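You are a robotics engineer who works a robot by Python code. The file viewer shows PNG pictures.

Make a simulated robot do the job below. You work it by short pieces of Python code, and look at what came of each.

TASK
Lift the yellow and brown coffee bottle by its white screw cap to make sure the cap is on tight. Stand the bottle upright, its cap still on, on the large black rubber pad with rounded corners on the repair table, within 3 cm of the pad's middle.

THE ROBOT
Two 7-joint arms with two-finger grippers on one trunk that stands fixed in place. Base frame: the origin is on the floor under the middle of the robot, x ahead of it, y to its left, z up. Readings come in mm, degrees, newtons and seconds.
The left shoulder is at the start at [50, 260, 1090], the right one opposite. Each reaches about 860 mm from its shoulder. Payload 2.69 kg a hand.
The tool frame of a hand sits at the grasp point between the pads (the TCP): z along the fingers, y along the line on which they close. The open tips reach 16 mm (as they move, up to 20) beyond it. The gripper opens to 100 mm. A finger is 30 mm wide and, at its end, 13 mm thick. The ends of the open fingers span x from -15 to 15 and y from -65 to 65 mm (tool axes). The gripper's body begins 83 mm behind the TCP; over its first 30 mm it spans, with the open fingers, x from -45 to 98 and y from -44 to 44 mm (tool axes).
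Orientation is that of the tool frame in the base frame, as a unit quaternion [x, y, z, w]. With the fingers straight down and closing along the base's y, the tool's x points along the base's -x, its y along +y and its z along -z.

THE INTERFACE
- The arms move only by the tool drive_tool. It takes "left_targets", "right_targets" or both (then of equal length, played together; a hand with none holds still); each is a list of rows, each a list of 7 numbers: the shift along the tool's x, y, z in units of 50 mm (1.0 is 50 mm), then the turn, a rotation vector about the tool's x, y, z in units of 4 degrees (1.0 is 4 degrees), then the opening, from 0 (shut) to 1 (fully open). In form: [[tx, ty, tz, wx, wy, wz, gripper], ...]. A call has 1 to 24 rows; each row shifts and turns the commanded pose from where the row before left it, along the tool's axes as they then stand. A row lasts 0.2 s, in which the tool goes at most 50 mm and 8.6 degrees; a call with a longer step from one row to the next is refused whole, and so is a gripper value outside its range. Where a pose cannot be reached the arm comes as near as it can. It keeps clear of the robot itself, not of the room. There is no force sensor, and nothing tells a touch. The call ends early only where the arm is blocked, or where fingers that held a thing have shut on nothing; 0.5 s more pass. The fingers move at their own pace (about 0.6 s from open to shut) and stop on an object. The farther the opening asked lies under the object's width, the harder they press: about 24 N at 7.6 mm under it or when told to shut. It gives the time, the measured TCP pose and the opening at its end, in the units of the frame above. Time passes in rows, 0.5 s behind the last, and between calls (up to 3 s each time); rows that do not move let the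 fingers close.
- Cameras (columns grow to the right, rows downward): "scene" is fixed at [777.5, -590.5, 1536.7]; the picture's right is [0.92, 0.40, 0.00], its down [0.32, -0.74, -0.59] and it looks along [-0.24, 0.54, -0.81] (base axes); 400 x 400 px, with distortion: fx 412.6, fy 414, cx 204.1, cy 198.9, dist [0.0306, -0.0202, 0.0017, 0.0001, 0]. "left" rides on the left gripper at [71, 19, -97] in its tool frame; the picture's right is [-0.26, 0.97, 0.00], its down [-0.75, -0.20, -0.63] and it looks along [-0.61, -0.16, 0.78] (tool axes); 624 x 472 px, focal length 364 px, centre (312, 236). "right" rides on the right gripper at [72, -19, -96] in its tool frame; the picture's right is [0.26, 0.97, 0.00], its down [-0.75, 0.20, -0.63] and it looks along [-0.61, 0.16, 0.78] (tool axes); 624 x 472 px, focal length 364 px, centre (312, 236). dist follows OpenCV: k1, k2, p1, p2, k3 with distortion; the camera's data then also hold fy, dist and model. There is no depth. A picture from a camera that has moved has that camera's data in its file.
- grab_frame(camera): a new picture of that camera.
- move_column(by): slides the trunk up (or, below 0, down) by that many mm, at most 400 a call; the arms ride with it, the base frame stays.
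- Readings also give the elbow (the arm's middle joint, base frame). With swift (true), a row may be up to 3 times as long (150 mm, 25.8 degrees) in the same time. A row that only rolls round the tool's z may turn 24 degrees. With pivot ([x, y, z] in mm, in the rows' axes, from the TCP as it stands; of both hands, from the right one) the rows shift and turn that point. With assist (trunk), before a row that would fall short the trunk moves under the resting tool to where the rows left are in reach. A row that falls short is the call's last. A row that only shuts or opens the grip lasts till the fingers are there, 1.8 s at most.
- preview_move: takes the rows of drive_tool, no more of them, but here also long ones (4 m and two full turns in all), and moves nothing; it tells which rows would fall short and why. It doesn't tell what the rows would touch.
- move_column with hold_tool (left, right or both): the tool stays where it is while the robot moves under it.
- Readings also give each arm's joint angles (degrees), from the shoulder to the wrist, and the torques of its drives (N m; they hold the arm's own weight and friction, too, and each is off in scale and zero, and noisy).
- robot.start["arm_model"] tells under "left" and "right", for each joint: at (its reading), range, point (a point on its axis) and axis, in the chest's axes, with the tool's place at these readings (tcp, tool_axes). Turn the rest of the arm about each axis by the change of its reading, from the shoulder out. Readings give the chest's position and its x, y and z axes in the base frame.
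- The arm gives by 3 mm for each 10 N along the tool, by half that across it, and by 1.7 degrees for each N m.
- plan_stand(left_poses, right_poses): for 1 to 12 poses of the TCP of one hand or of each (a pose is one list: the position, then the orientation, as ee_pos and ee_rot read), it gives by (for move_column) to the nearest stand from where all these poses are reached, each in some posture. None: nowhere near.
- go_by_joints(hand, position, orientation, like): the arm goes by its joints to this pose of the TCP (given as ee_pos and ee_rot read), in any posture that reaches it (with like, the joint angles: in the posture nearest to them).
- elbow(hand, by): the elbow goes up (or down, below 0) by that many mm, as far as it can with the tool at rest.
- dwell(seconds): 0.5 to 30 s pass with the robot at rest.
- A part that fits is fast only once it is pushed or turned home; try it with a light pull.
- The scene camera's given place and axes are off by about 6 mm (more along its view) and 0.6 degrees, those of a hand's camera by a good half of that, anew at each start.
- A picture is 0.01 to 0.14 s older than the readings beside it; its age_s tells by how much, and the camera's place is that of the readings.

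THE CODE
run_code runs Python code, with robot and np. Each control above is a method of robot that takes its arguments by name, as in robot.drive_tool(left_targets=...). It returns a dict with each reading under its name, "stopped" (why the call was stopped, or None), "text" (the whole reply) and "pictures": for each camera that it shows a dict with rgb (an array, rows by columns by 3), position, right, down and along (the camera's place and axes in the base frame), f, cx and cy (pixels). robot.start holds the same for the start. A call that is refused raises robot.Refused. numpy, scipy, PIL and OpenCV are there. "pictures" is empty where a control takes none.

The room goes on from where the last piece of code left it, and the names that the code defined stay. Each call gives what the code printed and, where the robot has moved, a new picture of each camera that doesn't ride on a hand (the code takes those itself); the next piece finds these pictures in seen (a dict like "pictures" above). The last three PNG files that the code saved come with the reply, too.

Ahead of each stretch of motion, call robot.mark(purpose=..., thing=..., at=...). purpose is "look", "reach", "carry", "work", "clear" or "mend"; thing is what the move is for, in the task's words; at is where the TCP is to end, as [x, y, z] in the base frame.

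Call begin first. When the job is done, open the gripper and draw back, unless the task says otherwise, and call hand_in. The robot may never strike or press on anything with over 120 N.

Request:
begin()

```text
The code runs in /workdir/runs/start0.
time: 0.0
left_ee_pos: [355.3, 125.0, 1007.4]
left_ee_rot: [0.0, 1.0, 0.0, 0.0]
left_gripper_width: 99.9
left_joint angles: [101.4, 35.9, -78.7, 120.9, 107.5, -100.4, 87.6]
left_joint torques: [11.79, -0.36, 6.5, -2.22, 0.0, -0.01, -0.17]
left_elbow: [324.0, 434.9, 1151.3]
right_ee_pos: [379.6, -232.8, 1019.5]
right_ee_rot: [0.0, 1.0, 0.0, 0.001]
right_gripper_width: 100.1
right_joint angles: [108.1, 54.3, -85.1, 120.5, -70.7, 101.2, -111.4]
right_joint torques: [12.12, -2.61, 4.77, -1.86, -0.05, -0.21, 0.05]
right_elbow: [248.0, -517.3, 1157.8]
trunk travel left (down, up): [-148.0, 175.0]
chest position: [-0.8, 0.6, 1091.0]
chest axes: [[1.0, 0.0, 0.0], [0.0, 1.0, 0.0], [0.0, 0.0, 1.0]]
at 0 s; pictures: scene
```

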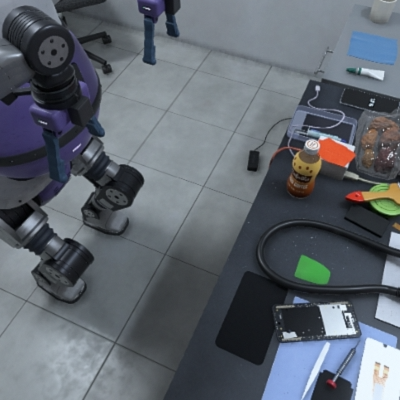

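```python
from PIL import Image
import cv2
print(robot.start.keys())
print(robot.start['arm_model'])
def save(p,name,s=1):
    im=Image.fromarray(np.array(p['rgb']).astype(np.uint8))
    if s!=1: im=im.resize((im.width*s,im.height*s),Image.LANCZOS)
    im.save(name)
S0=robot.start['pictures']['scene']
print({k:v for k,v in S0.items() if k!='rgb'})
save(S0,'s0.png',3)
L0=robot.grab_frame(camera='left')['pictures']['left']
R0=robot.grab_frame(camera='right')['pictures']['right']
print({k:v for k,v in L0.items() if k!='rgb'})
print({k:v for k,v in R0.items() if k!='rgb'})
save(L0,'l0.png');save(R0,'r0.png')
```

```text
dict_keys(['stopped', 'text', 'time', 'left_ee_pos', 'left_ee_rot', 'left_gripper_width', 'left_joint angles', 'left_joint torques', 'left_elbow', 'right_ee_pos', 'right_ee_rot', 'right_gripper_width', 'right_joint angles', 'right_joint torques', 'right_elbow', 'trunk travel left (down, up)', 'chest position', 'chest axes', 'pictures', 'arm_model'])
{'left': {'at': [101.44, 35.88, -78.68, 120.89, 107.46, -100.37, 87.55], 'range': [[-66.0, 170.0], [-23.0, 147.0], [-147.0, 147.0], [2.0, 144.0], [-164.0, 164.0], [-115.0, 115.0], [-172.0, 172.0]], 'point': [[50.0, 191.4, 0.0], [50.0, 260.0, 0.0], [128.6, 318.0, 15.9], [322.6, 437.5, 59.2], [345.9, 338.8, 83.5], [355.1, 125.0, 122.8], [355.1, 124.9, 67.8]], 'axis': [[0.0, -1.0, 0.0], [-0.1983, 0.0, 0.9801], [-0.7942, -0.5861, -0.1607], [0.3072, -0.159, -0.9383], [-0.0423, 0.9827, -0.1804], [-0.9991, -0.043, 0.0], [0.0, 0.0004, 1.0]], 'slides': [False, False, False, False, False, False, False], 'tcp': [355.1, 124.9, -82.2], 'tool_axes': [[-1.0, -0.0002, 0.0], [-0.0002, 1.0, -0.0004], [0.0, -0.0004, -1.0]]}, 'right': {'at': [108.09, 54.26, -85.09, 120.46, -70.66, 101.22, -111.42], 'range': [[-66.0, 170.0], [-23.0,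 147.0], [-147.0, 147.0], [2.0, 144.0], [-164.0, 164.0], [-115.0, 115.0], [-172.0, 172.0]], 'point': [[50.0, -191.4, 0.0], [50.0, -260.0, 0.0], [105.0, -340.4, 18.0], [248.1, -516.2, 66.5], [301.8, -430.8, 93.0], [379.8, -232.1, 135.3], [379.8, -232.1, 80.3]], 'axis': [[0.0, -1.0, 0.0], [0.3106, 0.0, -0.9505], [0.5552, -0.8117, 0.1814], [-0.3755, -0.05, 0.9255], [0.3583, 0.9131, 0.1947], [-0.9309, 0.3653, -0.0001], [0.0001, 0.0, -1.0]], 'slides': [False, False, False, False, False, False, False], 'tcp': [379.8, -232.1, -69.7], 'tool_axes': [[-1.0, 0.0002, -0.0001], [0.0002, 1.0, 0.0], [0.0001, 0.0, -1.0]]}}
{'position': array([ 777.5, -590.5, 1536.7]), 'right': array([0.9159, 0.4013, 0.    ]), 'down': array([ 0.3233, -0.7378, -0.5925]), 'along': array([-0.2378,  0.5427, -0.8055]), 'f': 412.6, 'cx': 204.1, 'cy': 198.9, 'fy': 414.0, 'dist': array([ 0.0306, -0.0202,  0.0017,  0.0001,  0.    ]), 'model': 'radial', 'age_s': 0.033}
{'position': array([ 283. ,  144.2, 1104. ]), 'right': array([ 0.2577,  0.9662, -0.0014]), 'down': array([ 0.7506, -0.1993,  0.63  ]), 'along': array([ 0.6085, -0.1635, -0.7766]), 'f': 363.9, 'cx': 312.0, 'cy': 236.0, 'age_s': 0.039}
{'position': array([ 307.7, -251. , 1115.4]), 'right': array([-2.571e-01,  9.664e-01, -3.000e-04]), 'down': array([0.751 , 0.2   , 0.6293]), 'along': array([ 0.6082,  0.1616, -0.7772]), 'f': 363.9, 'cx': 312.0, 'cy': 236.0, 'age_s': 0.027}
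at 0 s; pictures: s0.png, l0.png, r0.png
```

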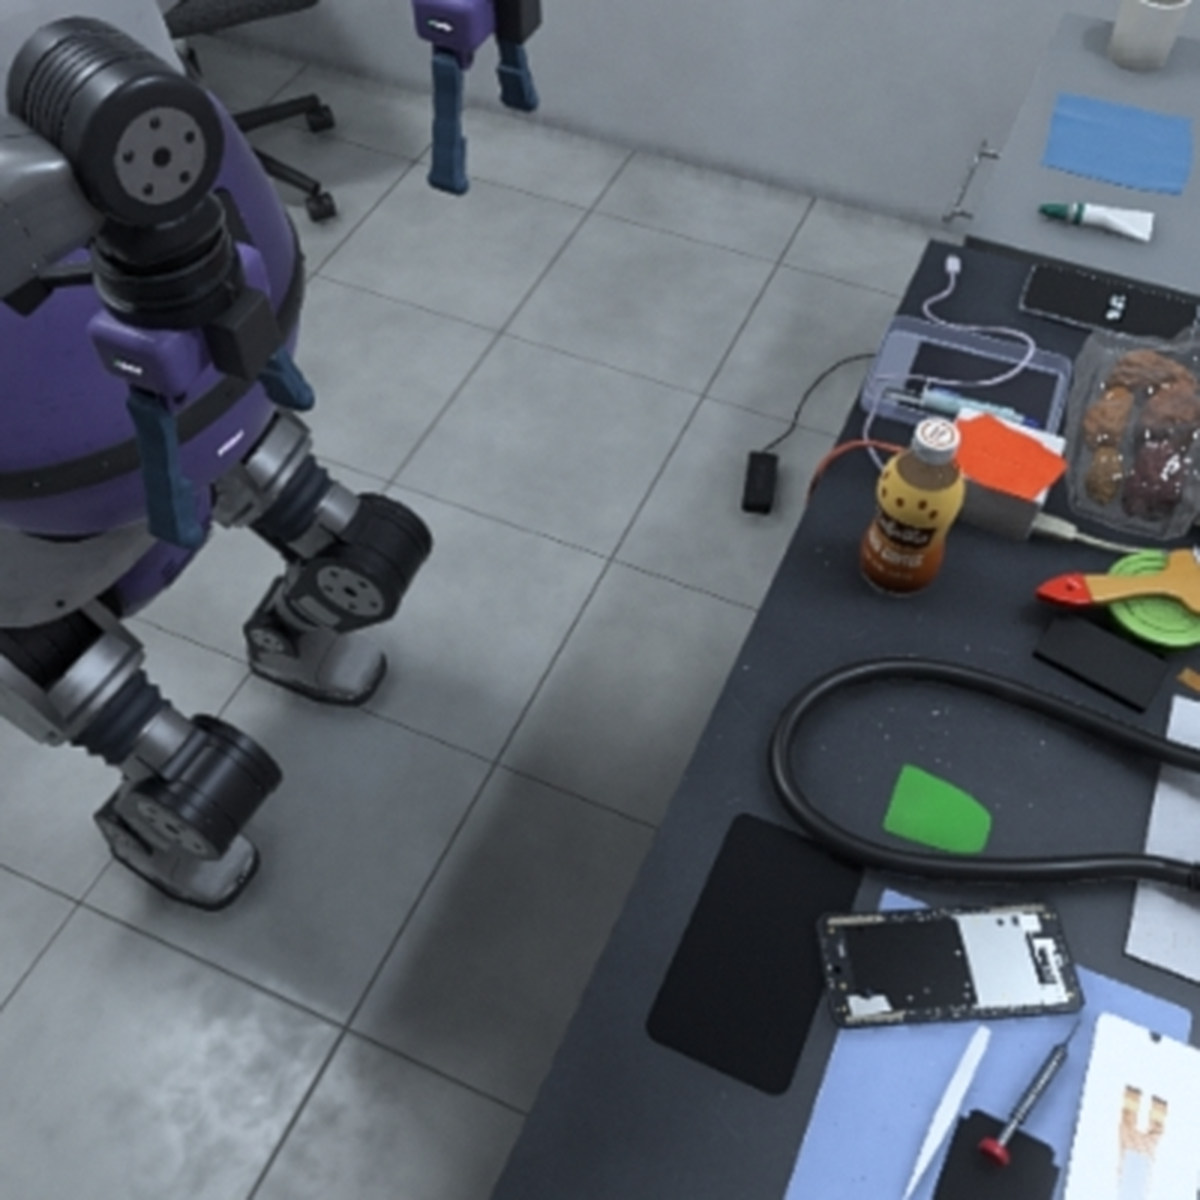

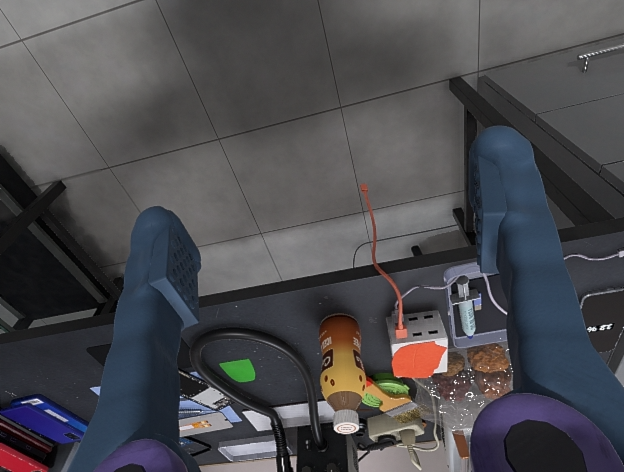

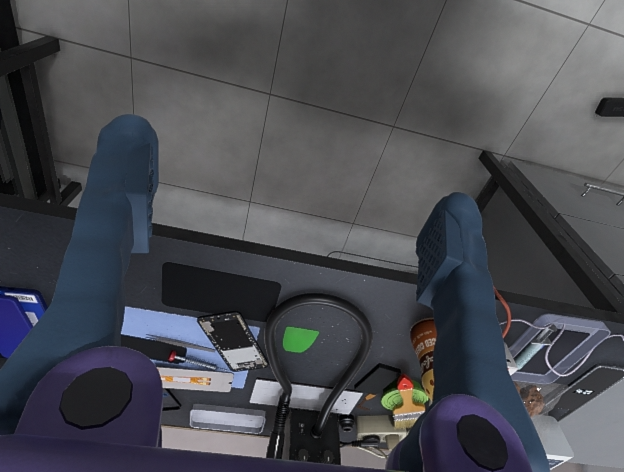

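```python
def crop(p,box,name,s=6,grid=10,gain=1.0):
    from PIL import ImageDraw
    a=np.array(p['rgb']).astype(float)
    if gain!=1: a=255*(a/255)**(1/gain)
    im=Image.fromarray(a.clip(0,255).astype(np.uint8)).crop(box)
    im=im.resize((im.width*s,im.height*s),Image.BICUBIC)
    d=ImageDraw.Draw(im)
    for x in range((box[0]//grid+1)*grid,box[2],grid):
        X=(x-box[0]+.5)*s; d.line([(X,0),(X,8)],fill=(255,255,0)); d.text((X+2,8),str(x),fill=(255,255,0))
    for y in range((box[1]//grid+1)*grid,box[3],grid):
        Y=(y-box[1]+.5)*s; d.line([(0,Y),(8,Y)],fill=(255,255,0)); d.text((10,Y-4),str(y),fill=(255,255,0))
    im.save(name)
crop(S0,(270,125,340,210),'a.png',12)
crop(L0,(300,300,400,450),'b.png',7)
crop(R0,(140,240,320,380),'c.png',6,gain=1.8)
```

```text
at 0 s; pictures: a.png, b.png, c.png
```

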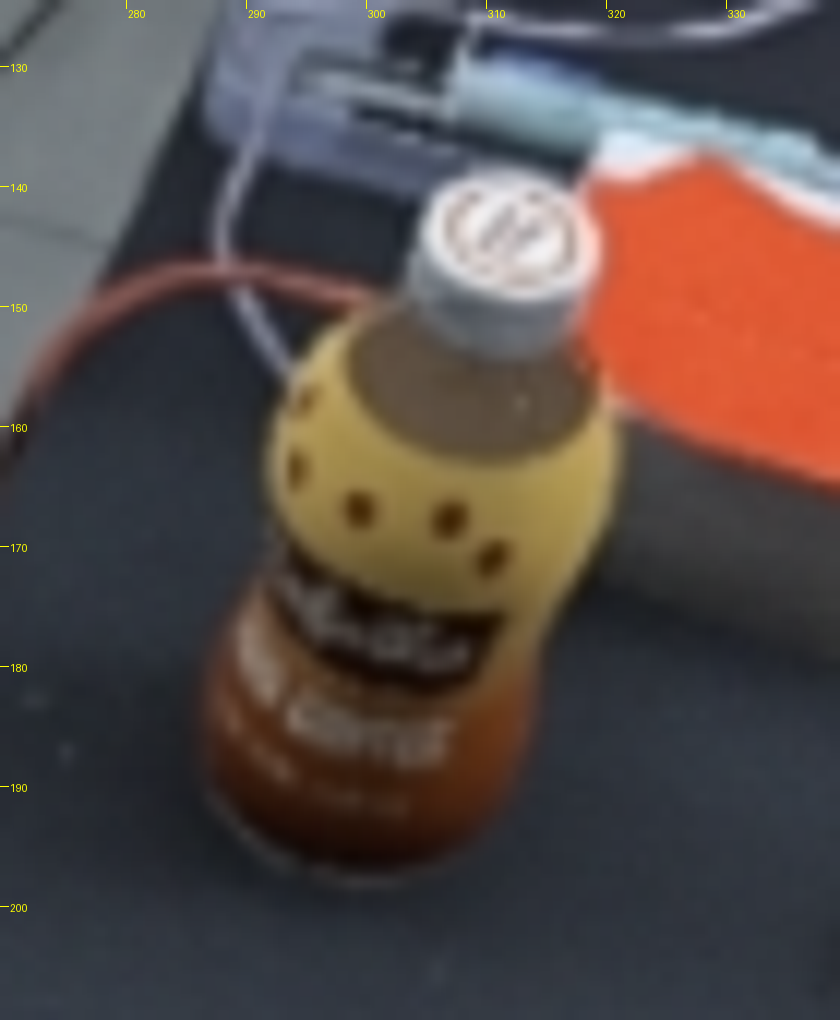

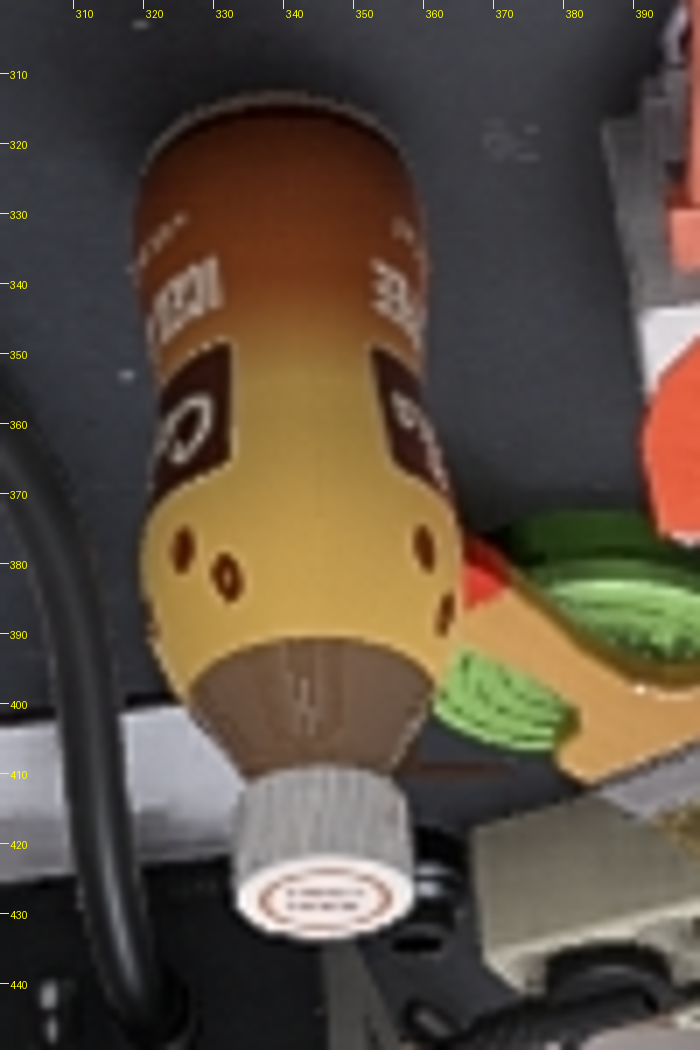

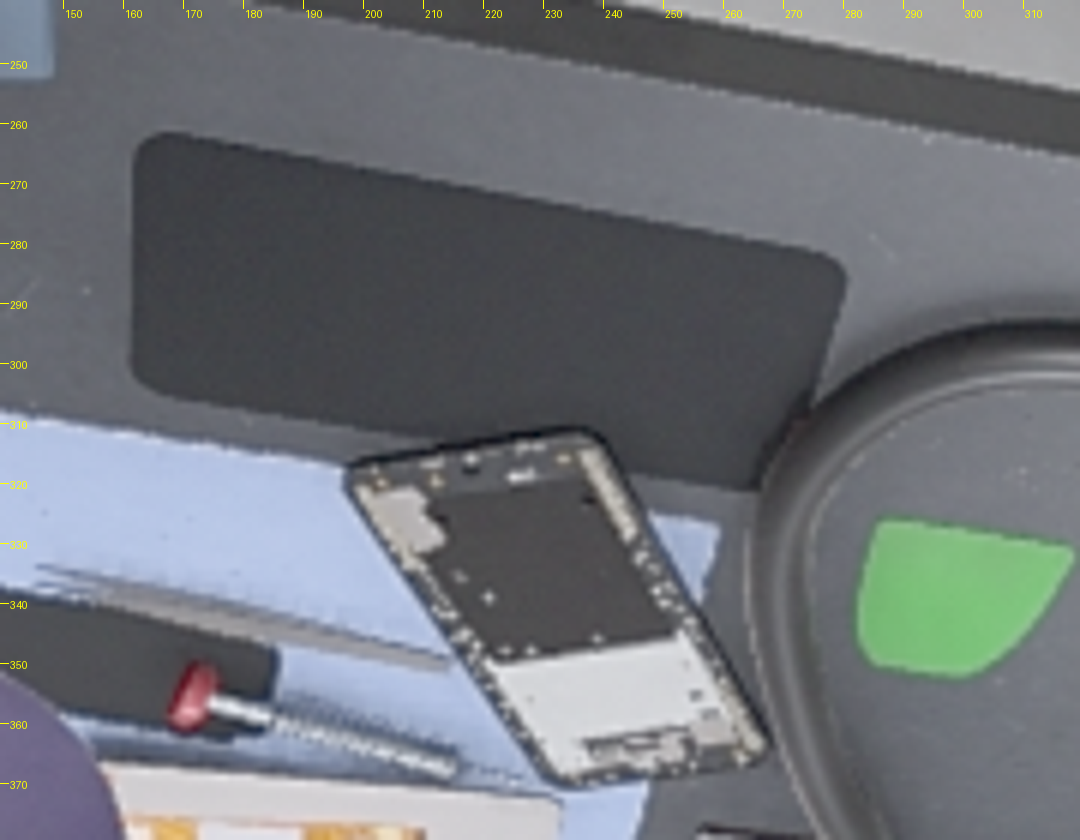

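```python
def ray(p,u,v):
    if 'dist' in p:
        K=np.array([[p['f'],0,p['cx']],[0,p['fy'],p['cy']],[0,0,1]])
        x,y=cv2.undistortPoints(np.array([[[u,v]]],float),K,np.array(p['dist'])).ravel()
    else:
        x,y=(u-p['cx'])/p['f'],(v-p['cy'])/p['f']
    d=np.array(p['right'])*x+np.array(p['down'])*y+np.array(p['along'])
    return np.array(p['position'],float),d/np.linalg.norm(d)
def tri(*obs):
    A=np.zeros((3,3));b=np.zeros(3);rs=[ray(*o) for o in obs]
    for o,d in rs:
        M=np.eye(3)-np.outer(d,d);A+=M;b+=M@o
    X=np.linalg.solve(A,b)
    return X.round(1),[round(float(np.linalg.norm(np.cross(X-o,d))),1) for o,d in rs]
def onz(p,u,v,z):
    o,d=ray(p,u,v);return o+d*(z-o[2])/d[2]
def proj(p,X):
    X=np.atleast_2d(X)-np.array(p['position'])
    c=np.stack([X@np.array(p['right']),X@np.array(p['down']),X@np.array(p['along'])],1)
    if 'dist' in p:
        K=np.array([[p['f'],0,p['cx']],[0,p['fy'],p['cy']],[0,0,1]])
        return cv2.projectPoints(c,np.zeros(3),np.zeros(3),K,np.array(p['dist']))[0].reshape(-1,2)
    return np.stack([p['cx']+p['f']*c[:,0]/c[:,2],p['cy']+p['f']*c[:,1]/c[:,2]],1)
print('cap top',tri((S0,312,144),(L0,346,427.8)))
crop(S0,(205,245,345,375),'a.png',8,gain=1.8)
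crop(L0,(70,310,280,430),'b.png',5,gain=1.8)
crop(R0,(350,290,470,440),'c.png',6,gain=1.4)
```

```text
cap top (array([742.2,  62.6, 903.1]), [2.8, 2.8])
at 0 s; pictures: a.png, b.png, c.png
```

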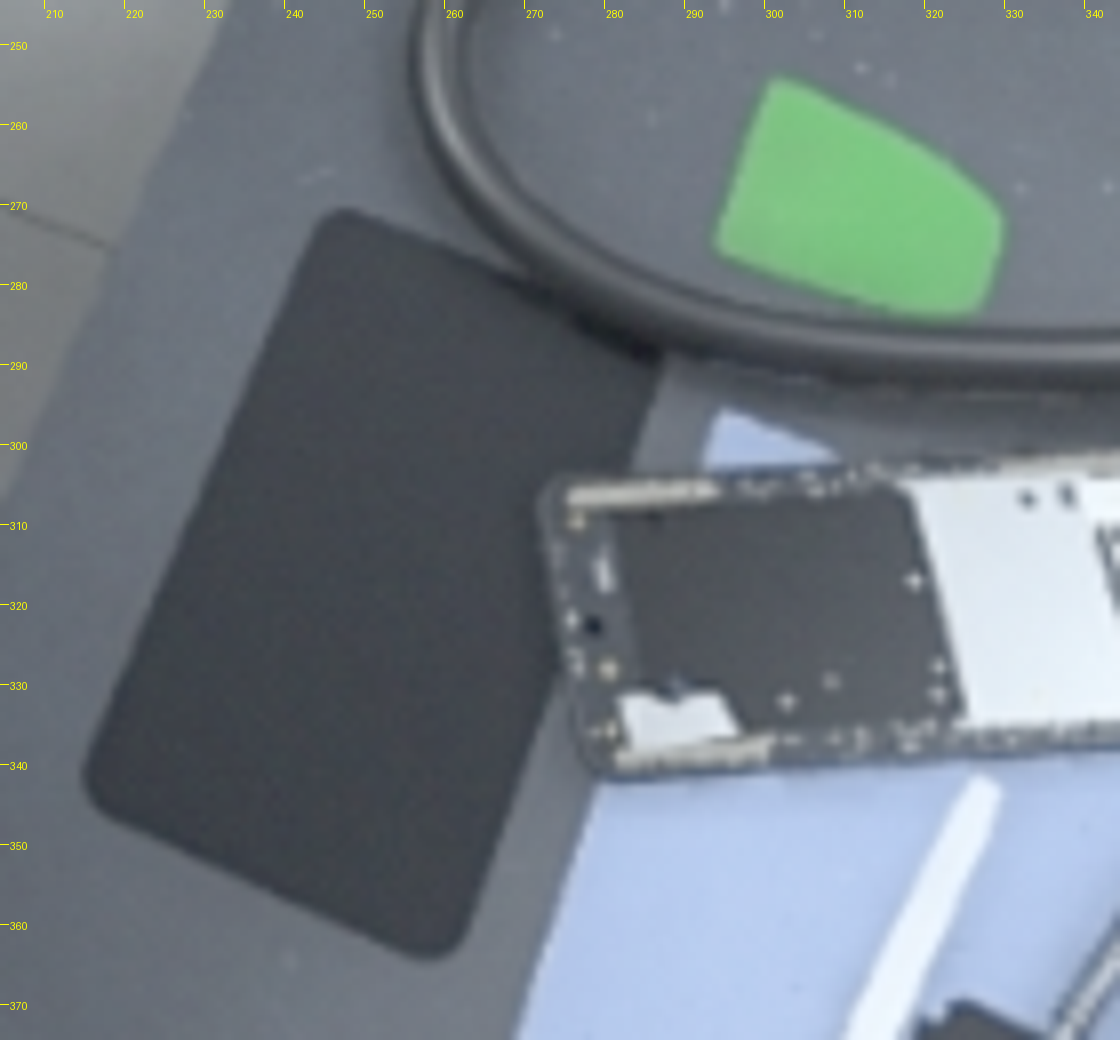

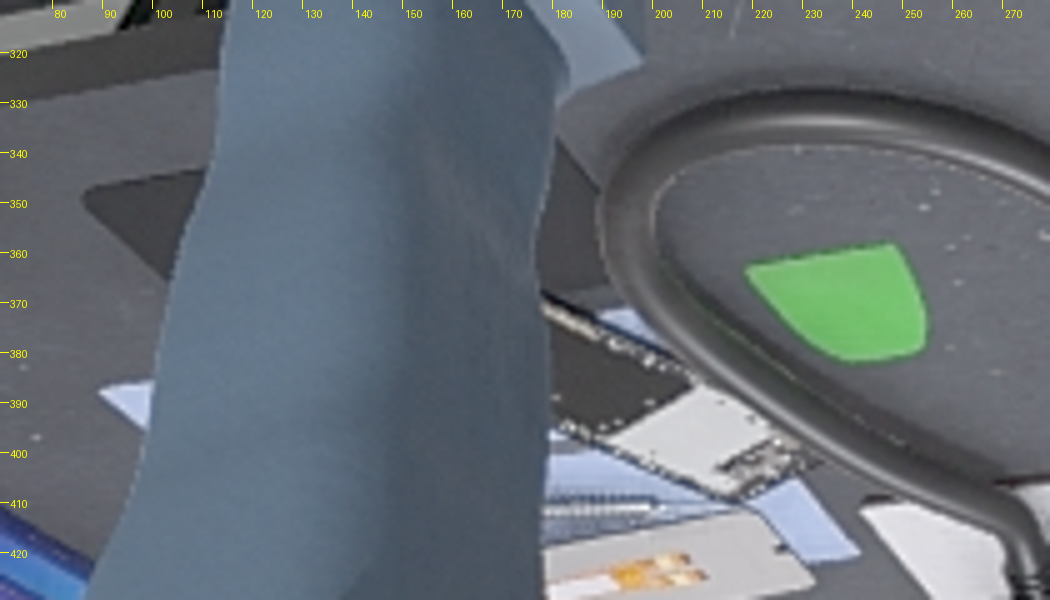

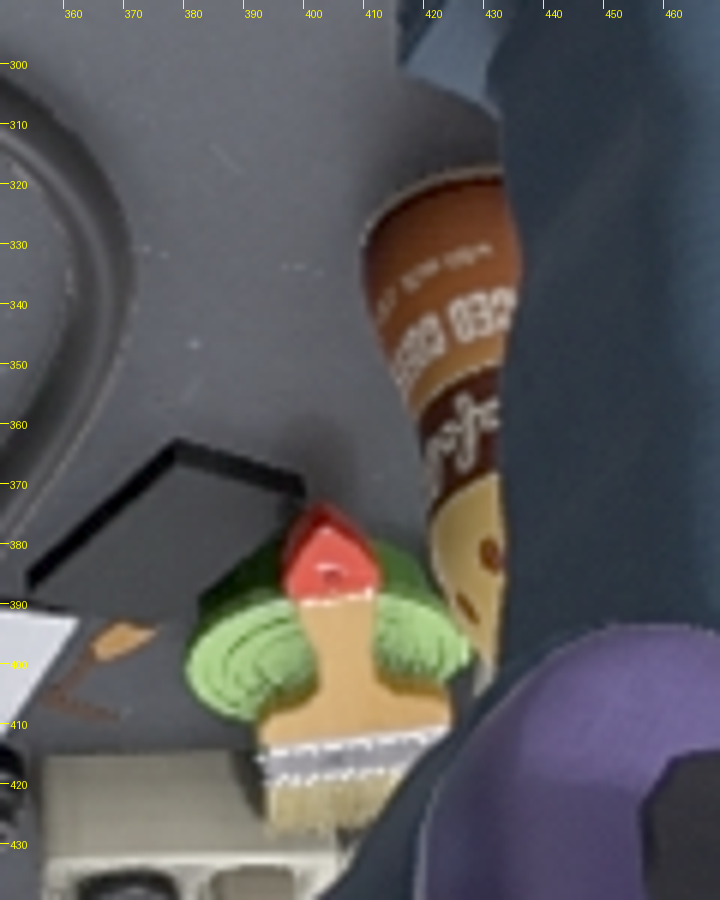

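```python
print('green1',tri((S0,301.2,253.6),(L0,248.2,358.3),(R0,318.7,330.7)), tri((L0,248.2,358.3),(R0,318.7,330.7)))
print('green2',tri((S0,293.6,275.8),(L0,218.3,363),(R0,285.8,326)), tri((L0,218.3,363),(R0,285.8,326)))
print('blue corner',tri((S0,294.6,295.2),(R0,259.6,326.7)))
print('pad c1',tri((S0,245.2,268.8),(R0,281.6,282.3)))
print('pad c2',tri((S0,212.8,344.6),(R0,161.8,260.2),(L0,84,347.7)))
print('pad c3',tri((S0,261,366.8),(R0,161,304)))
print('phone corner',tri((S0,325.5,335),(R0,221,350),(L0,191.5,397.3)))
for z in (735,740,745,750):
    print(z)
    for p,pts in ((S0,[(245.2,268.8),(212.8,344.6),(261,366.8)]),(R0,[(281.6,282.3),(161.8,260.2),(161,304)])):
        P=np.array([onz(p,*q,z) for q in pts]);print(P.round(0).tolist(),((P[0]+P[2])/2).round(1))
```

```text
green1 (array([ 795.3, -108.6,  745.5]), [1.2, 3.2, 4.0]) (array([ 797.6, -109.4,  743.5]), [3.5, 3.5])
green2 (array([ 795.4, -165. ,  745.9]), [0.7, 3.1, 3.1]) (array([ 798. , -165.7,  744. ]), [3.0, 3.0])
blue corner (array([ 808.3, -205.9,  743.5]), [1.9, 1.9])
pad c1 (array([ 696.1, -191.9,  743.8]), [2.6, 2.6])
pad c2 (array([ 695. , -362.9,  746.7]), [0.8, 2.9, 2.4])
pad c3 (array([ 790.5, -363.7,  743.9]), [1.4, 1.4])
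phone corner (array([ 884.8, -260.7,  750.5]), [0.7, 3.5, 3.8])
735
[[696.0, -185.0, 735.0], [694.0, -359.0, 735.0], [791.0, -360.0, 735.0]] [ 743.5 -272.2  735. ]
[[703.0, -193.0, 735.0], [703.0, -367.0, 735.0], [801.0, -368.0, 735.0]] [ 752.2 -280.3  735. ]
740
[[696.0, -187.0, 740.0], [695.0, -360.0, 740.0], [791.0, -361.0, 740.0]] [ 743.7 -274.2  740. ]
[[698.0, -194.0, 740.0], [698.0, -365.0, 740.0], [795.0, -366.0, 740.0]] [ 746.4 -279.9  740. ]
745
[[697.0, -190.0, 745.0], [695.0, -362.0, 745.0], [791.0, -363.0, 745.0]] [ 743.9 -276.2  745. ]
[[693.0, -195.0, 745.0], [693.0, -364.0, 745.0], [788.0, -364.0, 745.0]] [ 740.5 -279.5  745. ]
750
[[697.0, -192.0, 750.0], [696.0, -363.0, 750.0], [791.0, -364.0, 750.0]] [ 744.2 -278.1  750. ]
[[688.0, -195.0, 750.0], [688.0, -362.0, 750.0], [782.0, -363.0, 750.0]] [ 734.7 -279.1  750. ]
at 0 s; pictures: none, as the robot has not moved
```

```python
from scipy.spatial.transform import Rotation as Rot, Slerp
crop(R0,(400,180,510,320),'a.png',7,gain=1.8)
crop(R0,(80,105,180,270),'b.png',6,gain=1.8)
# bottle profile from the left picture
C=np.array([742.2,62.6])
def prof(p,u,v):
    o,d=ray(p,u,v); t=((C-o[:2])@d[:2])/(d[:2]@d[:2]); X=o+t*d; return round(np.cross(d[:2]/np.linalg.norm(d[:2]),X[:2]-C),1),round(X[2],1)
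for a,b in [((333.2,428),(358.8,427.5)),((333,415),(357.5,414)),((334.5,410),(355.5,410)),((326.5,399),(362,399)),((319.5,380),(365.5,380)),((318.8,332),(360,332))]:
    print(prof(L0,*a),prof(L0,*b))
o,d=ray(L0,345,408.8); t=(np.linalg.norm(C-o[:2])-15.6)/np.linalg.norm(d[:2]); print('cap lower edge',o+t*d)
o,d=ray(L0,346,421.8); t=(np.linalg.norm(C-o[:2])-15.6)/np.linalg.norm(d[:2]); print('cap upper edge',o+t*d)
for z in (752,770,790): print('hose',z,onz(S0,259.5,250,z).round(),proj(R0,onz(S0,259.5,250,z)).round(),proj(L0,onz(S0,259.5,250,z)).round())
def ori(tilt,yaw):
    return Rot.from_euler('z',yaw,degrees=True)*Rot.from_euler('y',-tilt,degrees=True)*Rot.from_quat([0,1,0,0])
for tilt in (30,40,50,60,75,90):
    ps=[[742,62,898]+ori(tilt,22).as_quat().tolist(),[742,62,990]+ori(tilt,22).as_quat().tolist(),[742,-278,990]+ori(tilt,5).as_quat().tolist(),[742,-278,900]+ori(tilt,5).as_quat().tolist()]
    print(tilt,robot.plan_stand(right_poses=ps)['text'])
```

```text
Traceback (most recent call last):
  File "code5", line 10, in <module>
    print(prof(L0,*a),prof(L0,*b))
          ~~~~^^^^^^^
  File "code5", line 8, in prof
    o,d=ray(p,u,v); t=((C-o[:2])@d[:2])/(d[:2]@d[:2]); X=o+t*d; return round(np.cross(d[:2]/np.linalg.norm(d[:2]),X[:2]-C),1),round(X[2],1)
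                                                                       ~~~~~^^^^^^^^^^^^^^^^^^^^^^^^^^^^^^^^^^^^^^^^^^^^^^^^^
TypeError: type numpy.ndarray doesn't define __round__ method
at 0 s; pictures: a.png, b.png
```

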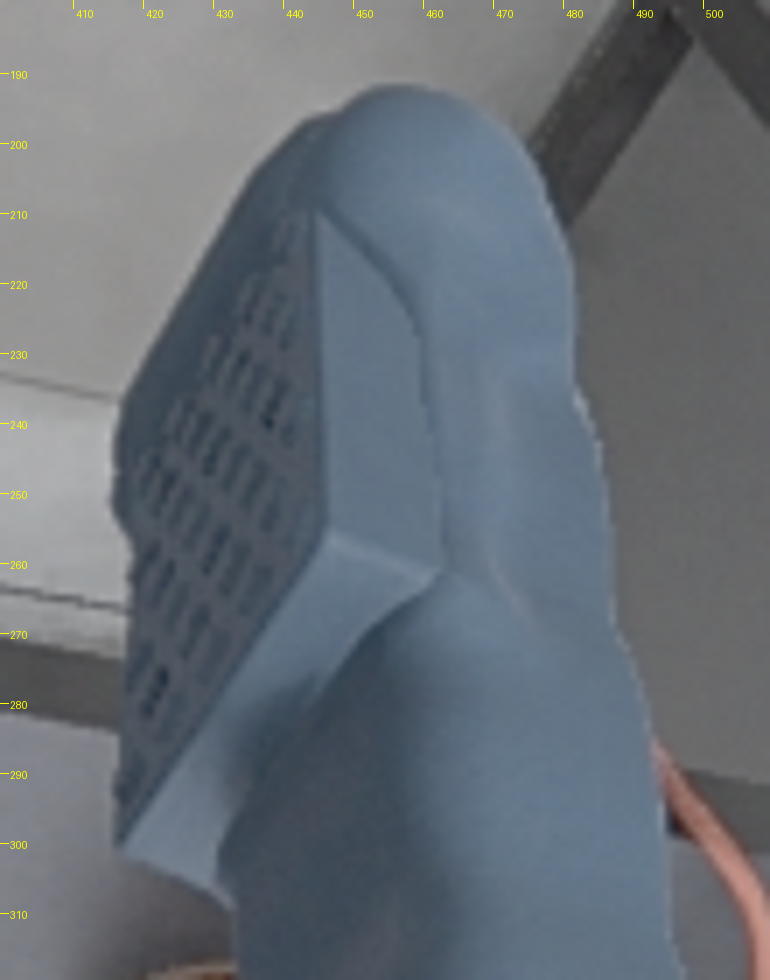

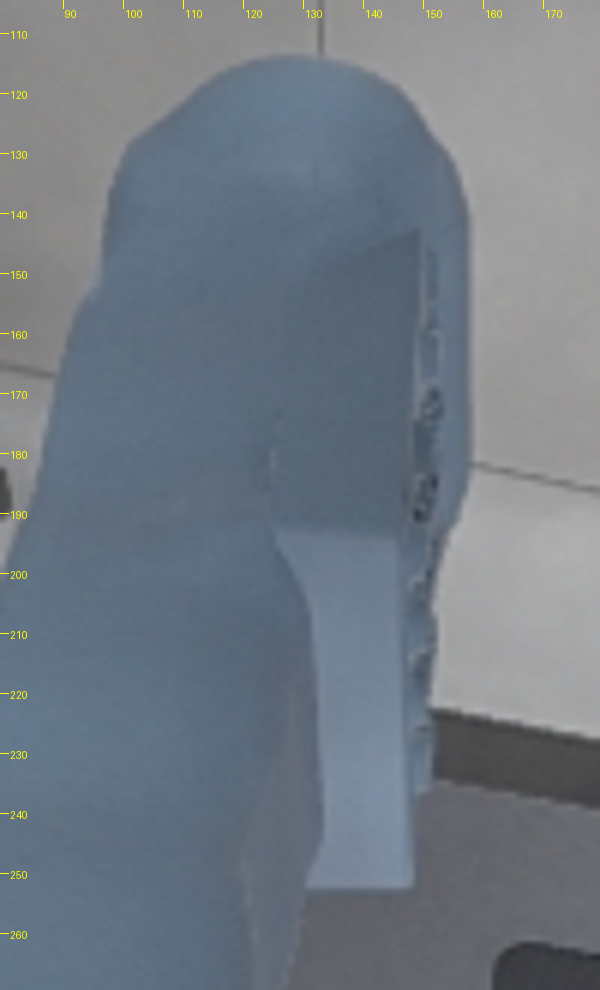

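```python
def prof(p,u,v):
    o,d=ray(p,u,v); t=((C-o[:2])@d[:2])/(d[:2]@d[:2]); X=o+t*d; return round(float(np.linalg.norm(X[:2]-C)),1),round(float(X[2]),1)
for a,b in [((333.2,428),(358.8,427.5)),((333,415),(357.5,414)),((334.5,410),(355.5,410)),((326.5,399),(362,399)),((319.5,380),(365.5,380)),((318.8,332),(360,332))]:
    print(prof(L0,*a),prof(L0,*b))
o,d=ray(L0,345,408.8); t=(np.linalg.norm(C-o[:2])-15.6)/np.linalg.norm(d[:2]); print('cap lower edge',o+t*d)
o,d=ray(L0,346,421.8); t=(np.linalg.norm(C-o[:2])-15.6)/np.linalg.norm(d[:2]); print('cap upper edge',o+t*d)
for z in (752,770,790): print('hose',z,onz(S0,259.5,250,z).round(),proj(R0,onz(S0,259.5,250,z)).round(),proj(L0,onz(S0,259.5,250,z)).round())
P0=np.array(robot.start['right_ee_pos']);Q0=Rot.from_quat(robot.start['right_ee_rot'])
for q in [(444.5,208.5),(446.5,255),(416.5,301),(417,238),(445,196),(433,210),(416,252)]:
    o,d=ray(R0,*q);o=Q0.inv().apply(o-P0);d=Q0.inv().apply(d);print(q,(o+d*(50.5-o[1])/d[1]).round(1))
def ori(tilt,yaw):
    return Rot.from_euler('z',yaw,degrees=True)*Rot.from_euler('y',-tilt,degrees=True)*Rot.from_quat([0,1,0,0])
print(ori(60,0).as_matrix().round(2))
for tilt in (30,40,50,60,75,90):
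    ps=[[742,62,898]+ori(tilt,22).as_quat().tolist(),[742,62,990]+ori(tilt,22).as_quat().tolist(),[742,-278,990]+ori(tilt,5).as_quat().tolist(),[742,-278,900]+ori(tilt,5).as_quat().tolist()]
    print(tilt,robot.plan_stand(right_poses=ps)['text'])
```

```text
(13.8, 905.1) (17.6, 905.7)
(13.3, 889.3) (17.6, 889.4)
(11.1, 883.0) (15.5, 884.2)
(20.9, 868.6) (25.2, 870.7)
(29.7, 842.2) (32.6, 845.3)
(29.6, 763.8) (33.0, 767.9)
cap lower edge [727.23001801  67.5529925  889.33762693]
cap upper edge [727.25081529  67.67362692 904.9849374 ]
hose 752 [ 710. -139.  752.] [[315. 300.]] [[210. 334.]]
hose 770 [ 712. -149.  770.] [[308. 309.]] [[202. 345.]]
hose 790 [ 714. -161.  790.] [[300. 320.]] [[192. 358.]]
(444.5, 208.5) [ 8.8 50.5 17.8]
(446.5, 255) [ 0.2 50.5  0.7]
(416.5, 301) [-24.8  50.5   0.3]
(417, 238) [-11.8  50.5  24.5]
(445, 196) [11.8 50.5 22.1]
(433, 210) [ 3.2 50.5 24.6]
(416, 252) [-15.4  50.5  19.4]
[[-0.5   0.    0.87]
 [ 0.    1.    0.  ]
 [-0.87  0.   -0.5 ]]
30 by: None
40 by: None
50 by: 0.0
60 by: 0.0
75 by: -100.0
90 by: -100.0
at 0 s; pictures: scene
```

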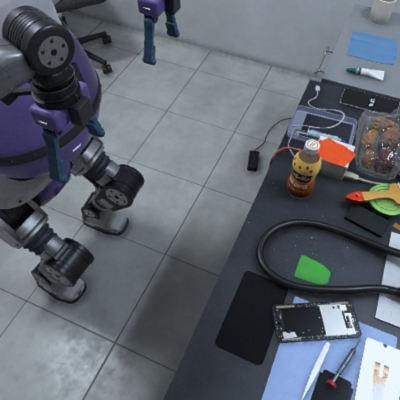

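```python
def toolray(q):
    o,d=ray(R0,*q);return Q0.inv().apply(o-P0),Q0.inv().apply(d)
for a,b in [((444.5,208.5),(149.5,142.5)),((446.5,255),(146.5,193.5)),((416.5,301),(148.3,252.3)),((457,191.5),(129,113.5))]:
    o1,d1=toolray(a);o2,d2=toolray(b);m=np.array([1,-1,1]);o2=o2*m;d2=d2*m
    A=np.zeros((3,3));bb=np.zeros(3)
    for o,d in((o1,d1),(o2,d2)):
        M=np.eye(3)-np.outer(d,d);A+=M;bb+=M@o
    print(np.linalg.solve(A,bb).round(1))
def rows_from(p,q,poses):
    rows=[]
    for P,Q,g in poses:
        t=q.inv().apply(np.array(P)-p)/50; w=np.degrees((q.inv()*Q).as_rotvec())/4
        rows.append([*map(float,t),*map(float,w),float(g)]);p,q=np.array(P,float),Q
    return rows
def ease(n,a=0.25):
    t=(np.arange(n)+.5)/n; v=np.minimum(1,np.minimum(t,1-t)/a+0.1); return np.cumsum(v)/v.sum()
def line(p,q,P,Q,n,g0,g1):
    sl=Slerp([0,1],Rot.concatenate([q,Q]))
    return [(p+(np.array(P)-p)*s,sl(min(s,1)),g0+(g1-g0)*s) for s in ease(n)]
for tilt in (55,62,70):
  for yaw in (22,):
    Qg=ori(tilt,yaw);G=np.array([742,62,900.]);pre=G-Qg.apply([0,0,65])
    Qp=ori(tilt,2)
    poses=[(pre,Qg,.7),(G,Qg,.7),(G+[0,0,90],Qg,.7),([742,-278,990],Qp,.7),([742,-278,902],Qp,.7),(np.array([742,-278,902])-Qp.apply([0,0,130]),Qp,.7)]
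    print(tilt,yaw,robot.preview_move(right_targets=rows_from(P0,Q0,poses))['text'])
```

```text
[-5.2 65.3 41.9]
[-3.8 54.1  5.6]
[-29.2  53.5   4.4]
[-9.9 84.7 72.3]
55 22 every row is in reach
62 22 every row is in reach
70 22 right hand would fall short: row 5, 6 (row 5: joint 5 at its end (1 is at the shoulder); short by 23.0 mm and 0.0 degrees; another posture of the arm reaches the last pose; with assist the robot looks for a place from which the rows are in reach)
at 0 s; pictures: scene
```

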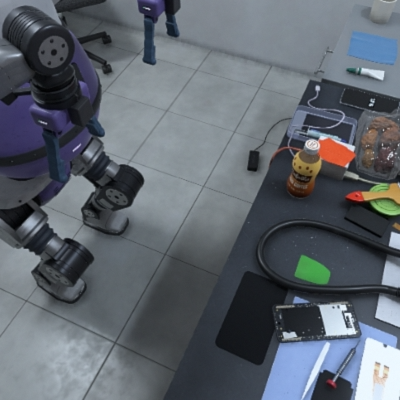

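```python
Qg=ori(60,22);G=np.array([742,62,902.]);pre=G-Qg.apply([0,0,60])
rows=rows_from(P0,Q0,line(P0,Q0,pre,Qg,14,1,.7))
pv=robot.preview_move(right_targets=rows)['text'];print(pv)
if 'every row' in pv:
    robot.mark(purpose='reach',thing="the coffee bottle's white screw cap",at=G.tolist())
    r=robot.drive_tool(right_targets=rows);print(r['text'],pre,Qg.as_quat())
    R1=robot.grab_frame(camera='right')['pictures']['right'];L1=robot.grab_frame(camera='left')['pictures']['left']
    save(R1,'a.png',2);save(L1,'b.png',2)
```

```text
every row is in reach
time: 3.3
left_ee_pos: [355.3, 124.9, 1007.4]
left_ee_rot: [0.0, 1.0, 0.0, 0.0]
left_gripper_width: 99.9
left_joint angles: [101.5, 35.9, -78.7, 120.9, 107.5, -100.4, 87.6]
left_joint torques: [11.47, 0.2, 6.61, -2.15, 0.01, 0.0, -0.19]
left_elbow: [324.0, 434.9, 1151.3]
right_ee_pos: [695.6, 41.9, 932.2]
right_ee_rot: [-0.164, 0.851, 0.096, 0.489]
right_gripper_width: 71.2
right_joint angles: [87.5, 11.0, -95.9, 75.7, -144.9, 46.4, -111.2]
right_joint torques: [19.23, -0.07, 5.9, 0.03, -0.54, -0.41, 0.05]
right_elbow: [377.0, -302.0, 1073.5]
right joints allow a turn about the tool's z of: [320.0, -110.0]
trunk travel left (down, up): [-148.0, 175.0]
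chest position: [-0.8, 0.5, 1090.9]
chest axes: [[1.0, 0.0, 0.0], [0.0, 1.0, 0.0001], [0.0, -0.0001, 1.0]] [693.82211368  42.53487042 932.        ] [-0.16524544  0.85011408  0.0954045   0.49081359]
at 3 s; pictures: scene, a.png, b.png
```

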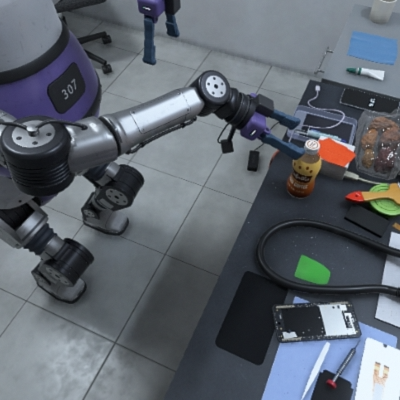

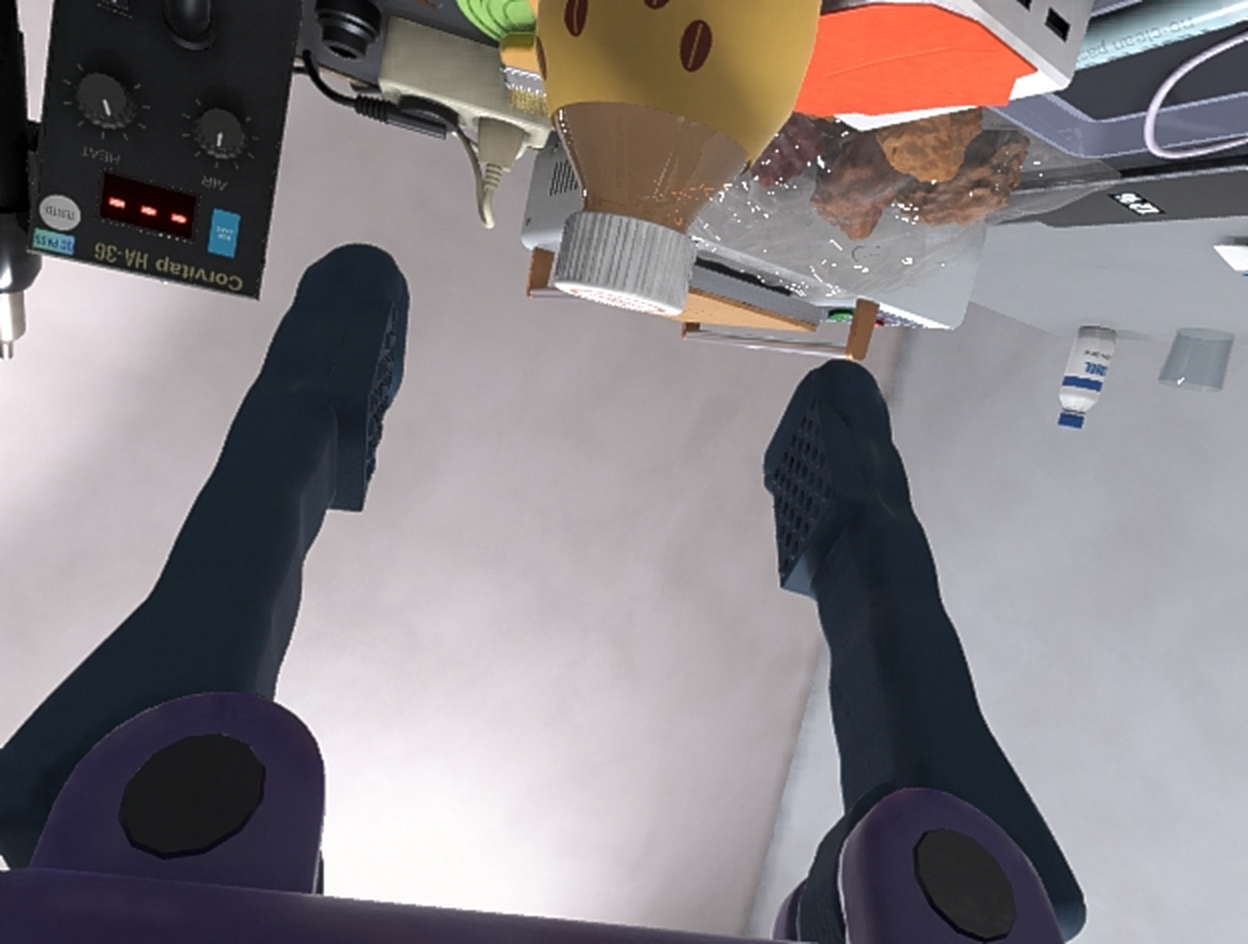

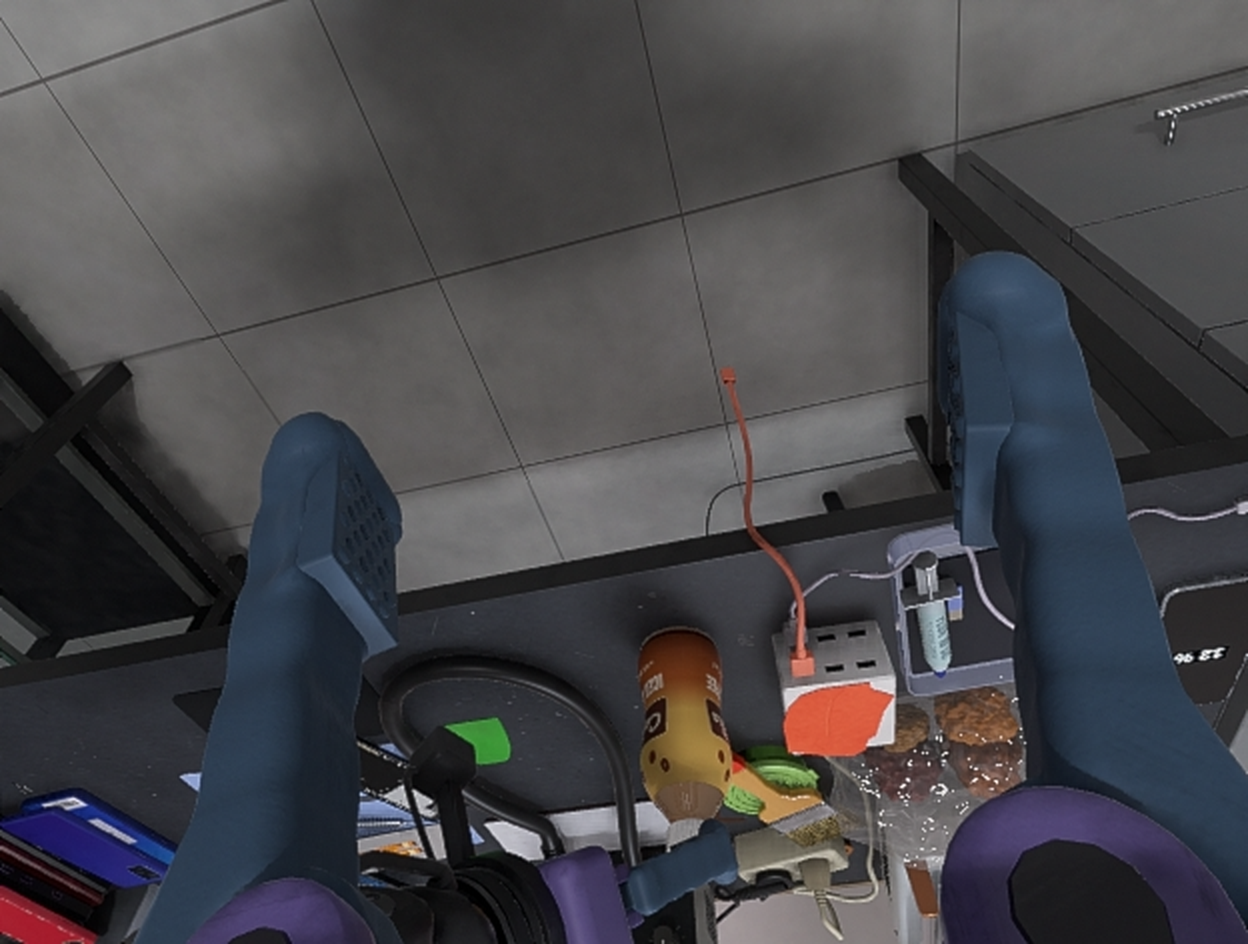

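```python
rr=robot.grab_frame(camera='right');R1=rr['pictures']['right'];print(rr['text'])
print({k:v for k,v in R1.items() if k!='rgb'})
crop(R1,(255,40,385,170),'a.png',8)
print(tri((S0,312,144),(L0,346,427.8),(R1,309.5,149.5)))
print(tri((S0,312,144),(R1,309.5,149.5)),tri((L0,346,427.8),(R1,309.5,149.5)))
```

```text
taken
{'position': array([591.5, -20.5, 916.7]), 'right': array([-0.4824,  0.8479, -0.2201]), 'down': array([-0.2278,  0.1212,  0.9661]), 'along': array([0.8459, 0.5162, 0.1346]), 'f': 363.9, 'cx': 312.0, 'cy': 236.0, 'age_s': 0.049}
(array([743. ,  61.9, 902.2]), [2.4, 3.5, 1.9])
(array([741.3,  59.8, 901.5]), [0.5, 0.5]) (array([750.1,  63.5, 901.1]), [0.9, 0.9])
at 3 s; pictures: a.png
```

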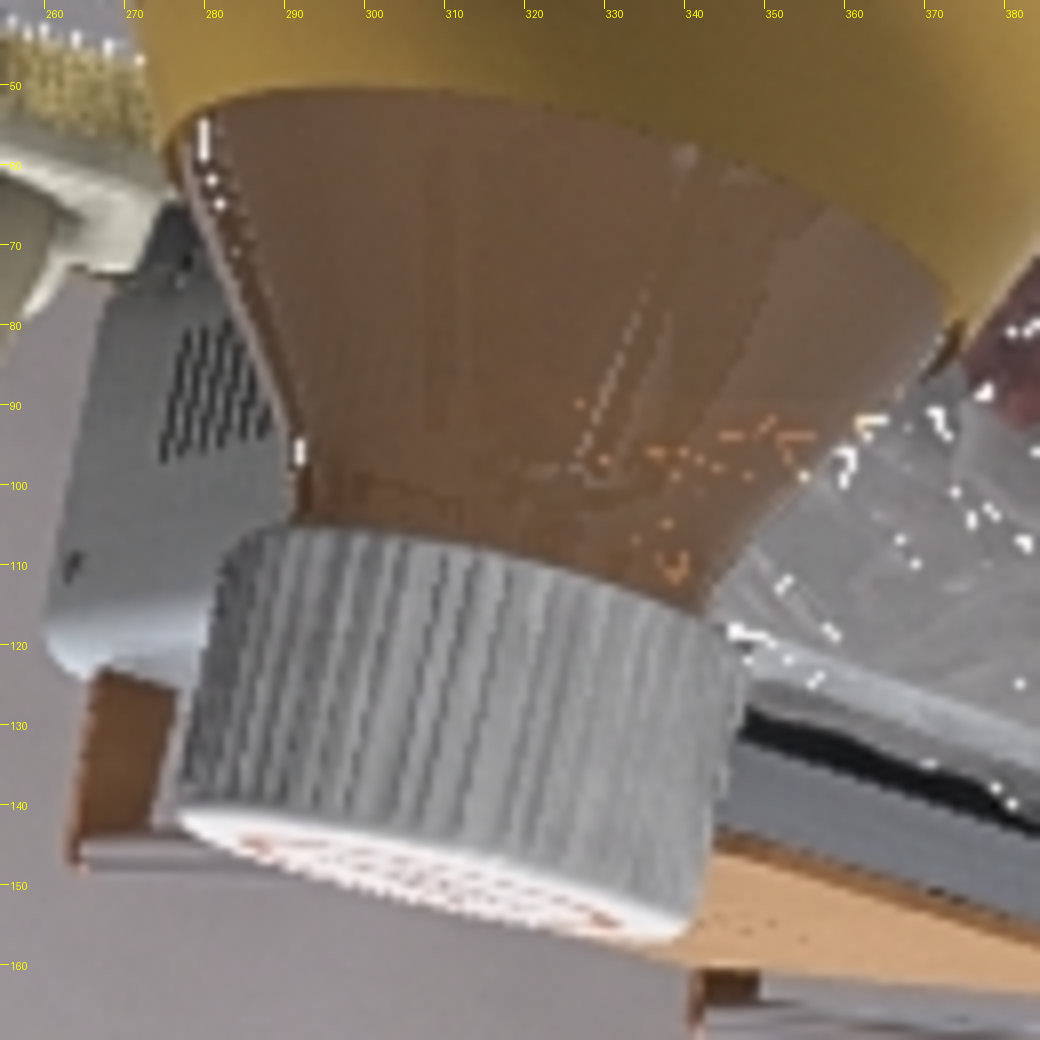

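```python
G=np.array([740.2,59.9,899.])
p=(np.array(r['right_ee_pos'])+pre)/2
r=robot.drive_tool(right_targets=rows_from(p,Qg,line(p,Qg,G,Qg,5,.7,.55)));print(r['text'])
R2=robot.grab_frame(camera='right')['pictures']['right'];L2=robot.grab_frame(camera='left')['pictures']['left'];S2=robot.grab_frame(camera='scene')['pictures']['scene']
save(R2,'a.png',2);crop(L2,(260,300,420,472),'b.png',5);crop(S2,(250,100,350,210),'c.png',8)
```

```text
time: 5.0
left_ee_pos: [355.3, 125.0, 1007.4]
left_ee_rot: [0.0, 1.0, 0.0, 0.0]
left_gripper_width: 99.9
left_joint angles: [101.4, 35.9, -78.7, 120.9, 107.5, -100.4, 87.6]
left_joint torques: [11.67, 0.18, 6.52, -2.23, 0.03, 0.01, -0.17]
left_elbow: [324.0, 434.9, 1151.3]
right_ee_pos: [740.7, 60.0, 900.3]
right_ee_rot: [-0.165, 0.852, 0.096, 0.488]
right_gripper_width: 53.8
right_joint angles: [84.3, 2.2, -97.3, 56.8, -141.6, 37.0, -117.3]
right_joint torques: [20.89, 0.06, 5.07, 0.01, -0.52, -0.47, 0.06]
right_elbow: [381.2, -255.3, 1052.3]
right joints allow a turn about the tool's z of: [320.0, -100.0]
trunk travel left (down, up): [-148.0, 175.0]
chest position: [-0.8, 0.6, 1090.9]
chest axes: [[1.0, 0.0, 0.0], [0.0, 1.0, 0.0], [0.0, 0.0, 1.0]]
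at 5 s; pictures: scene, a.png, b.png, c.png
```

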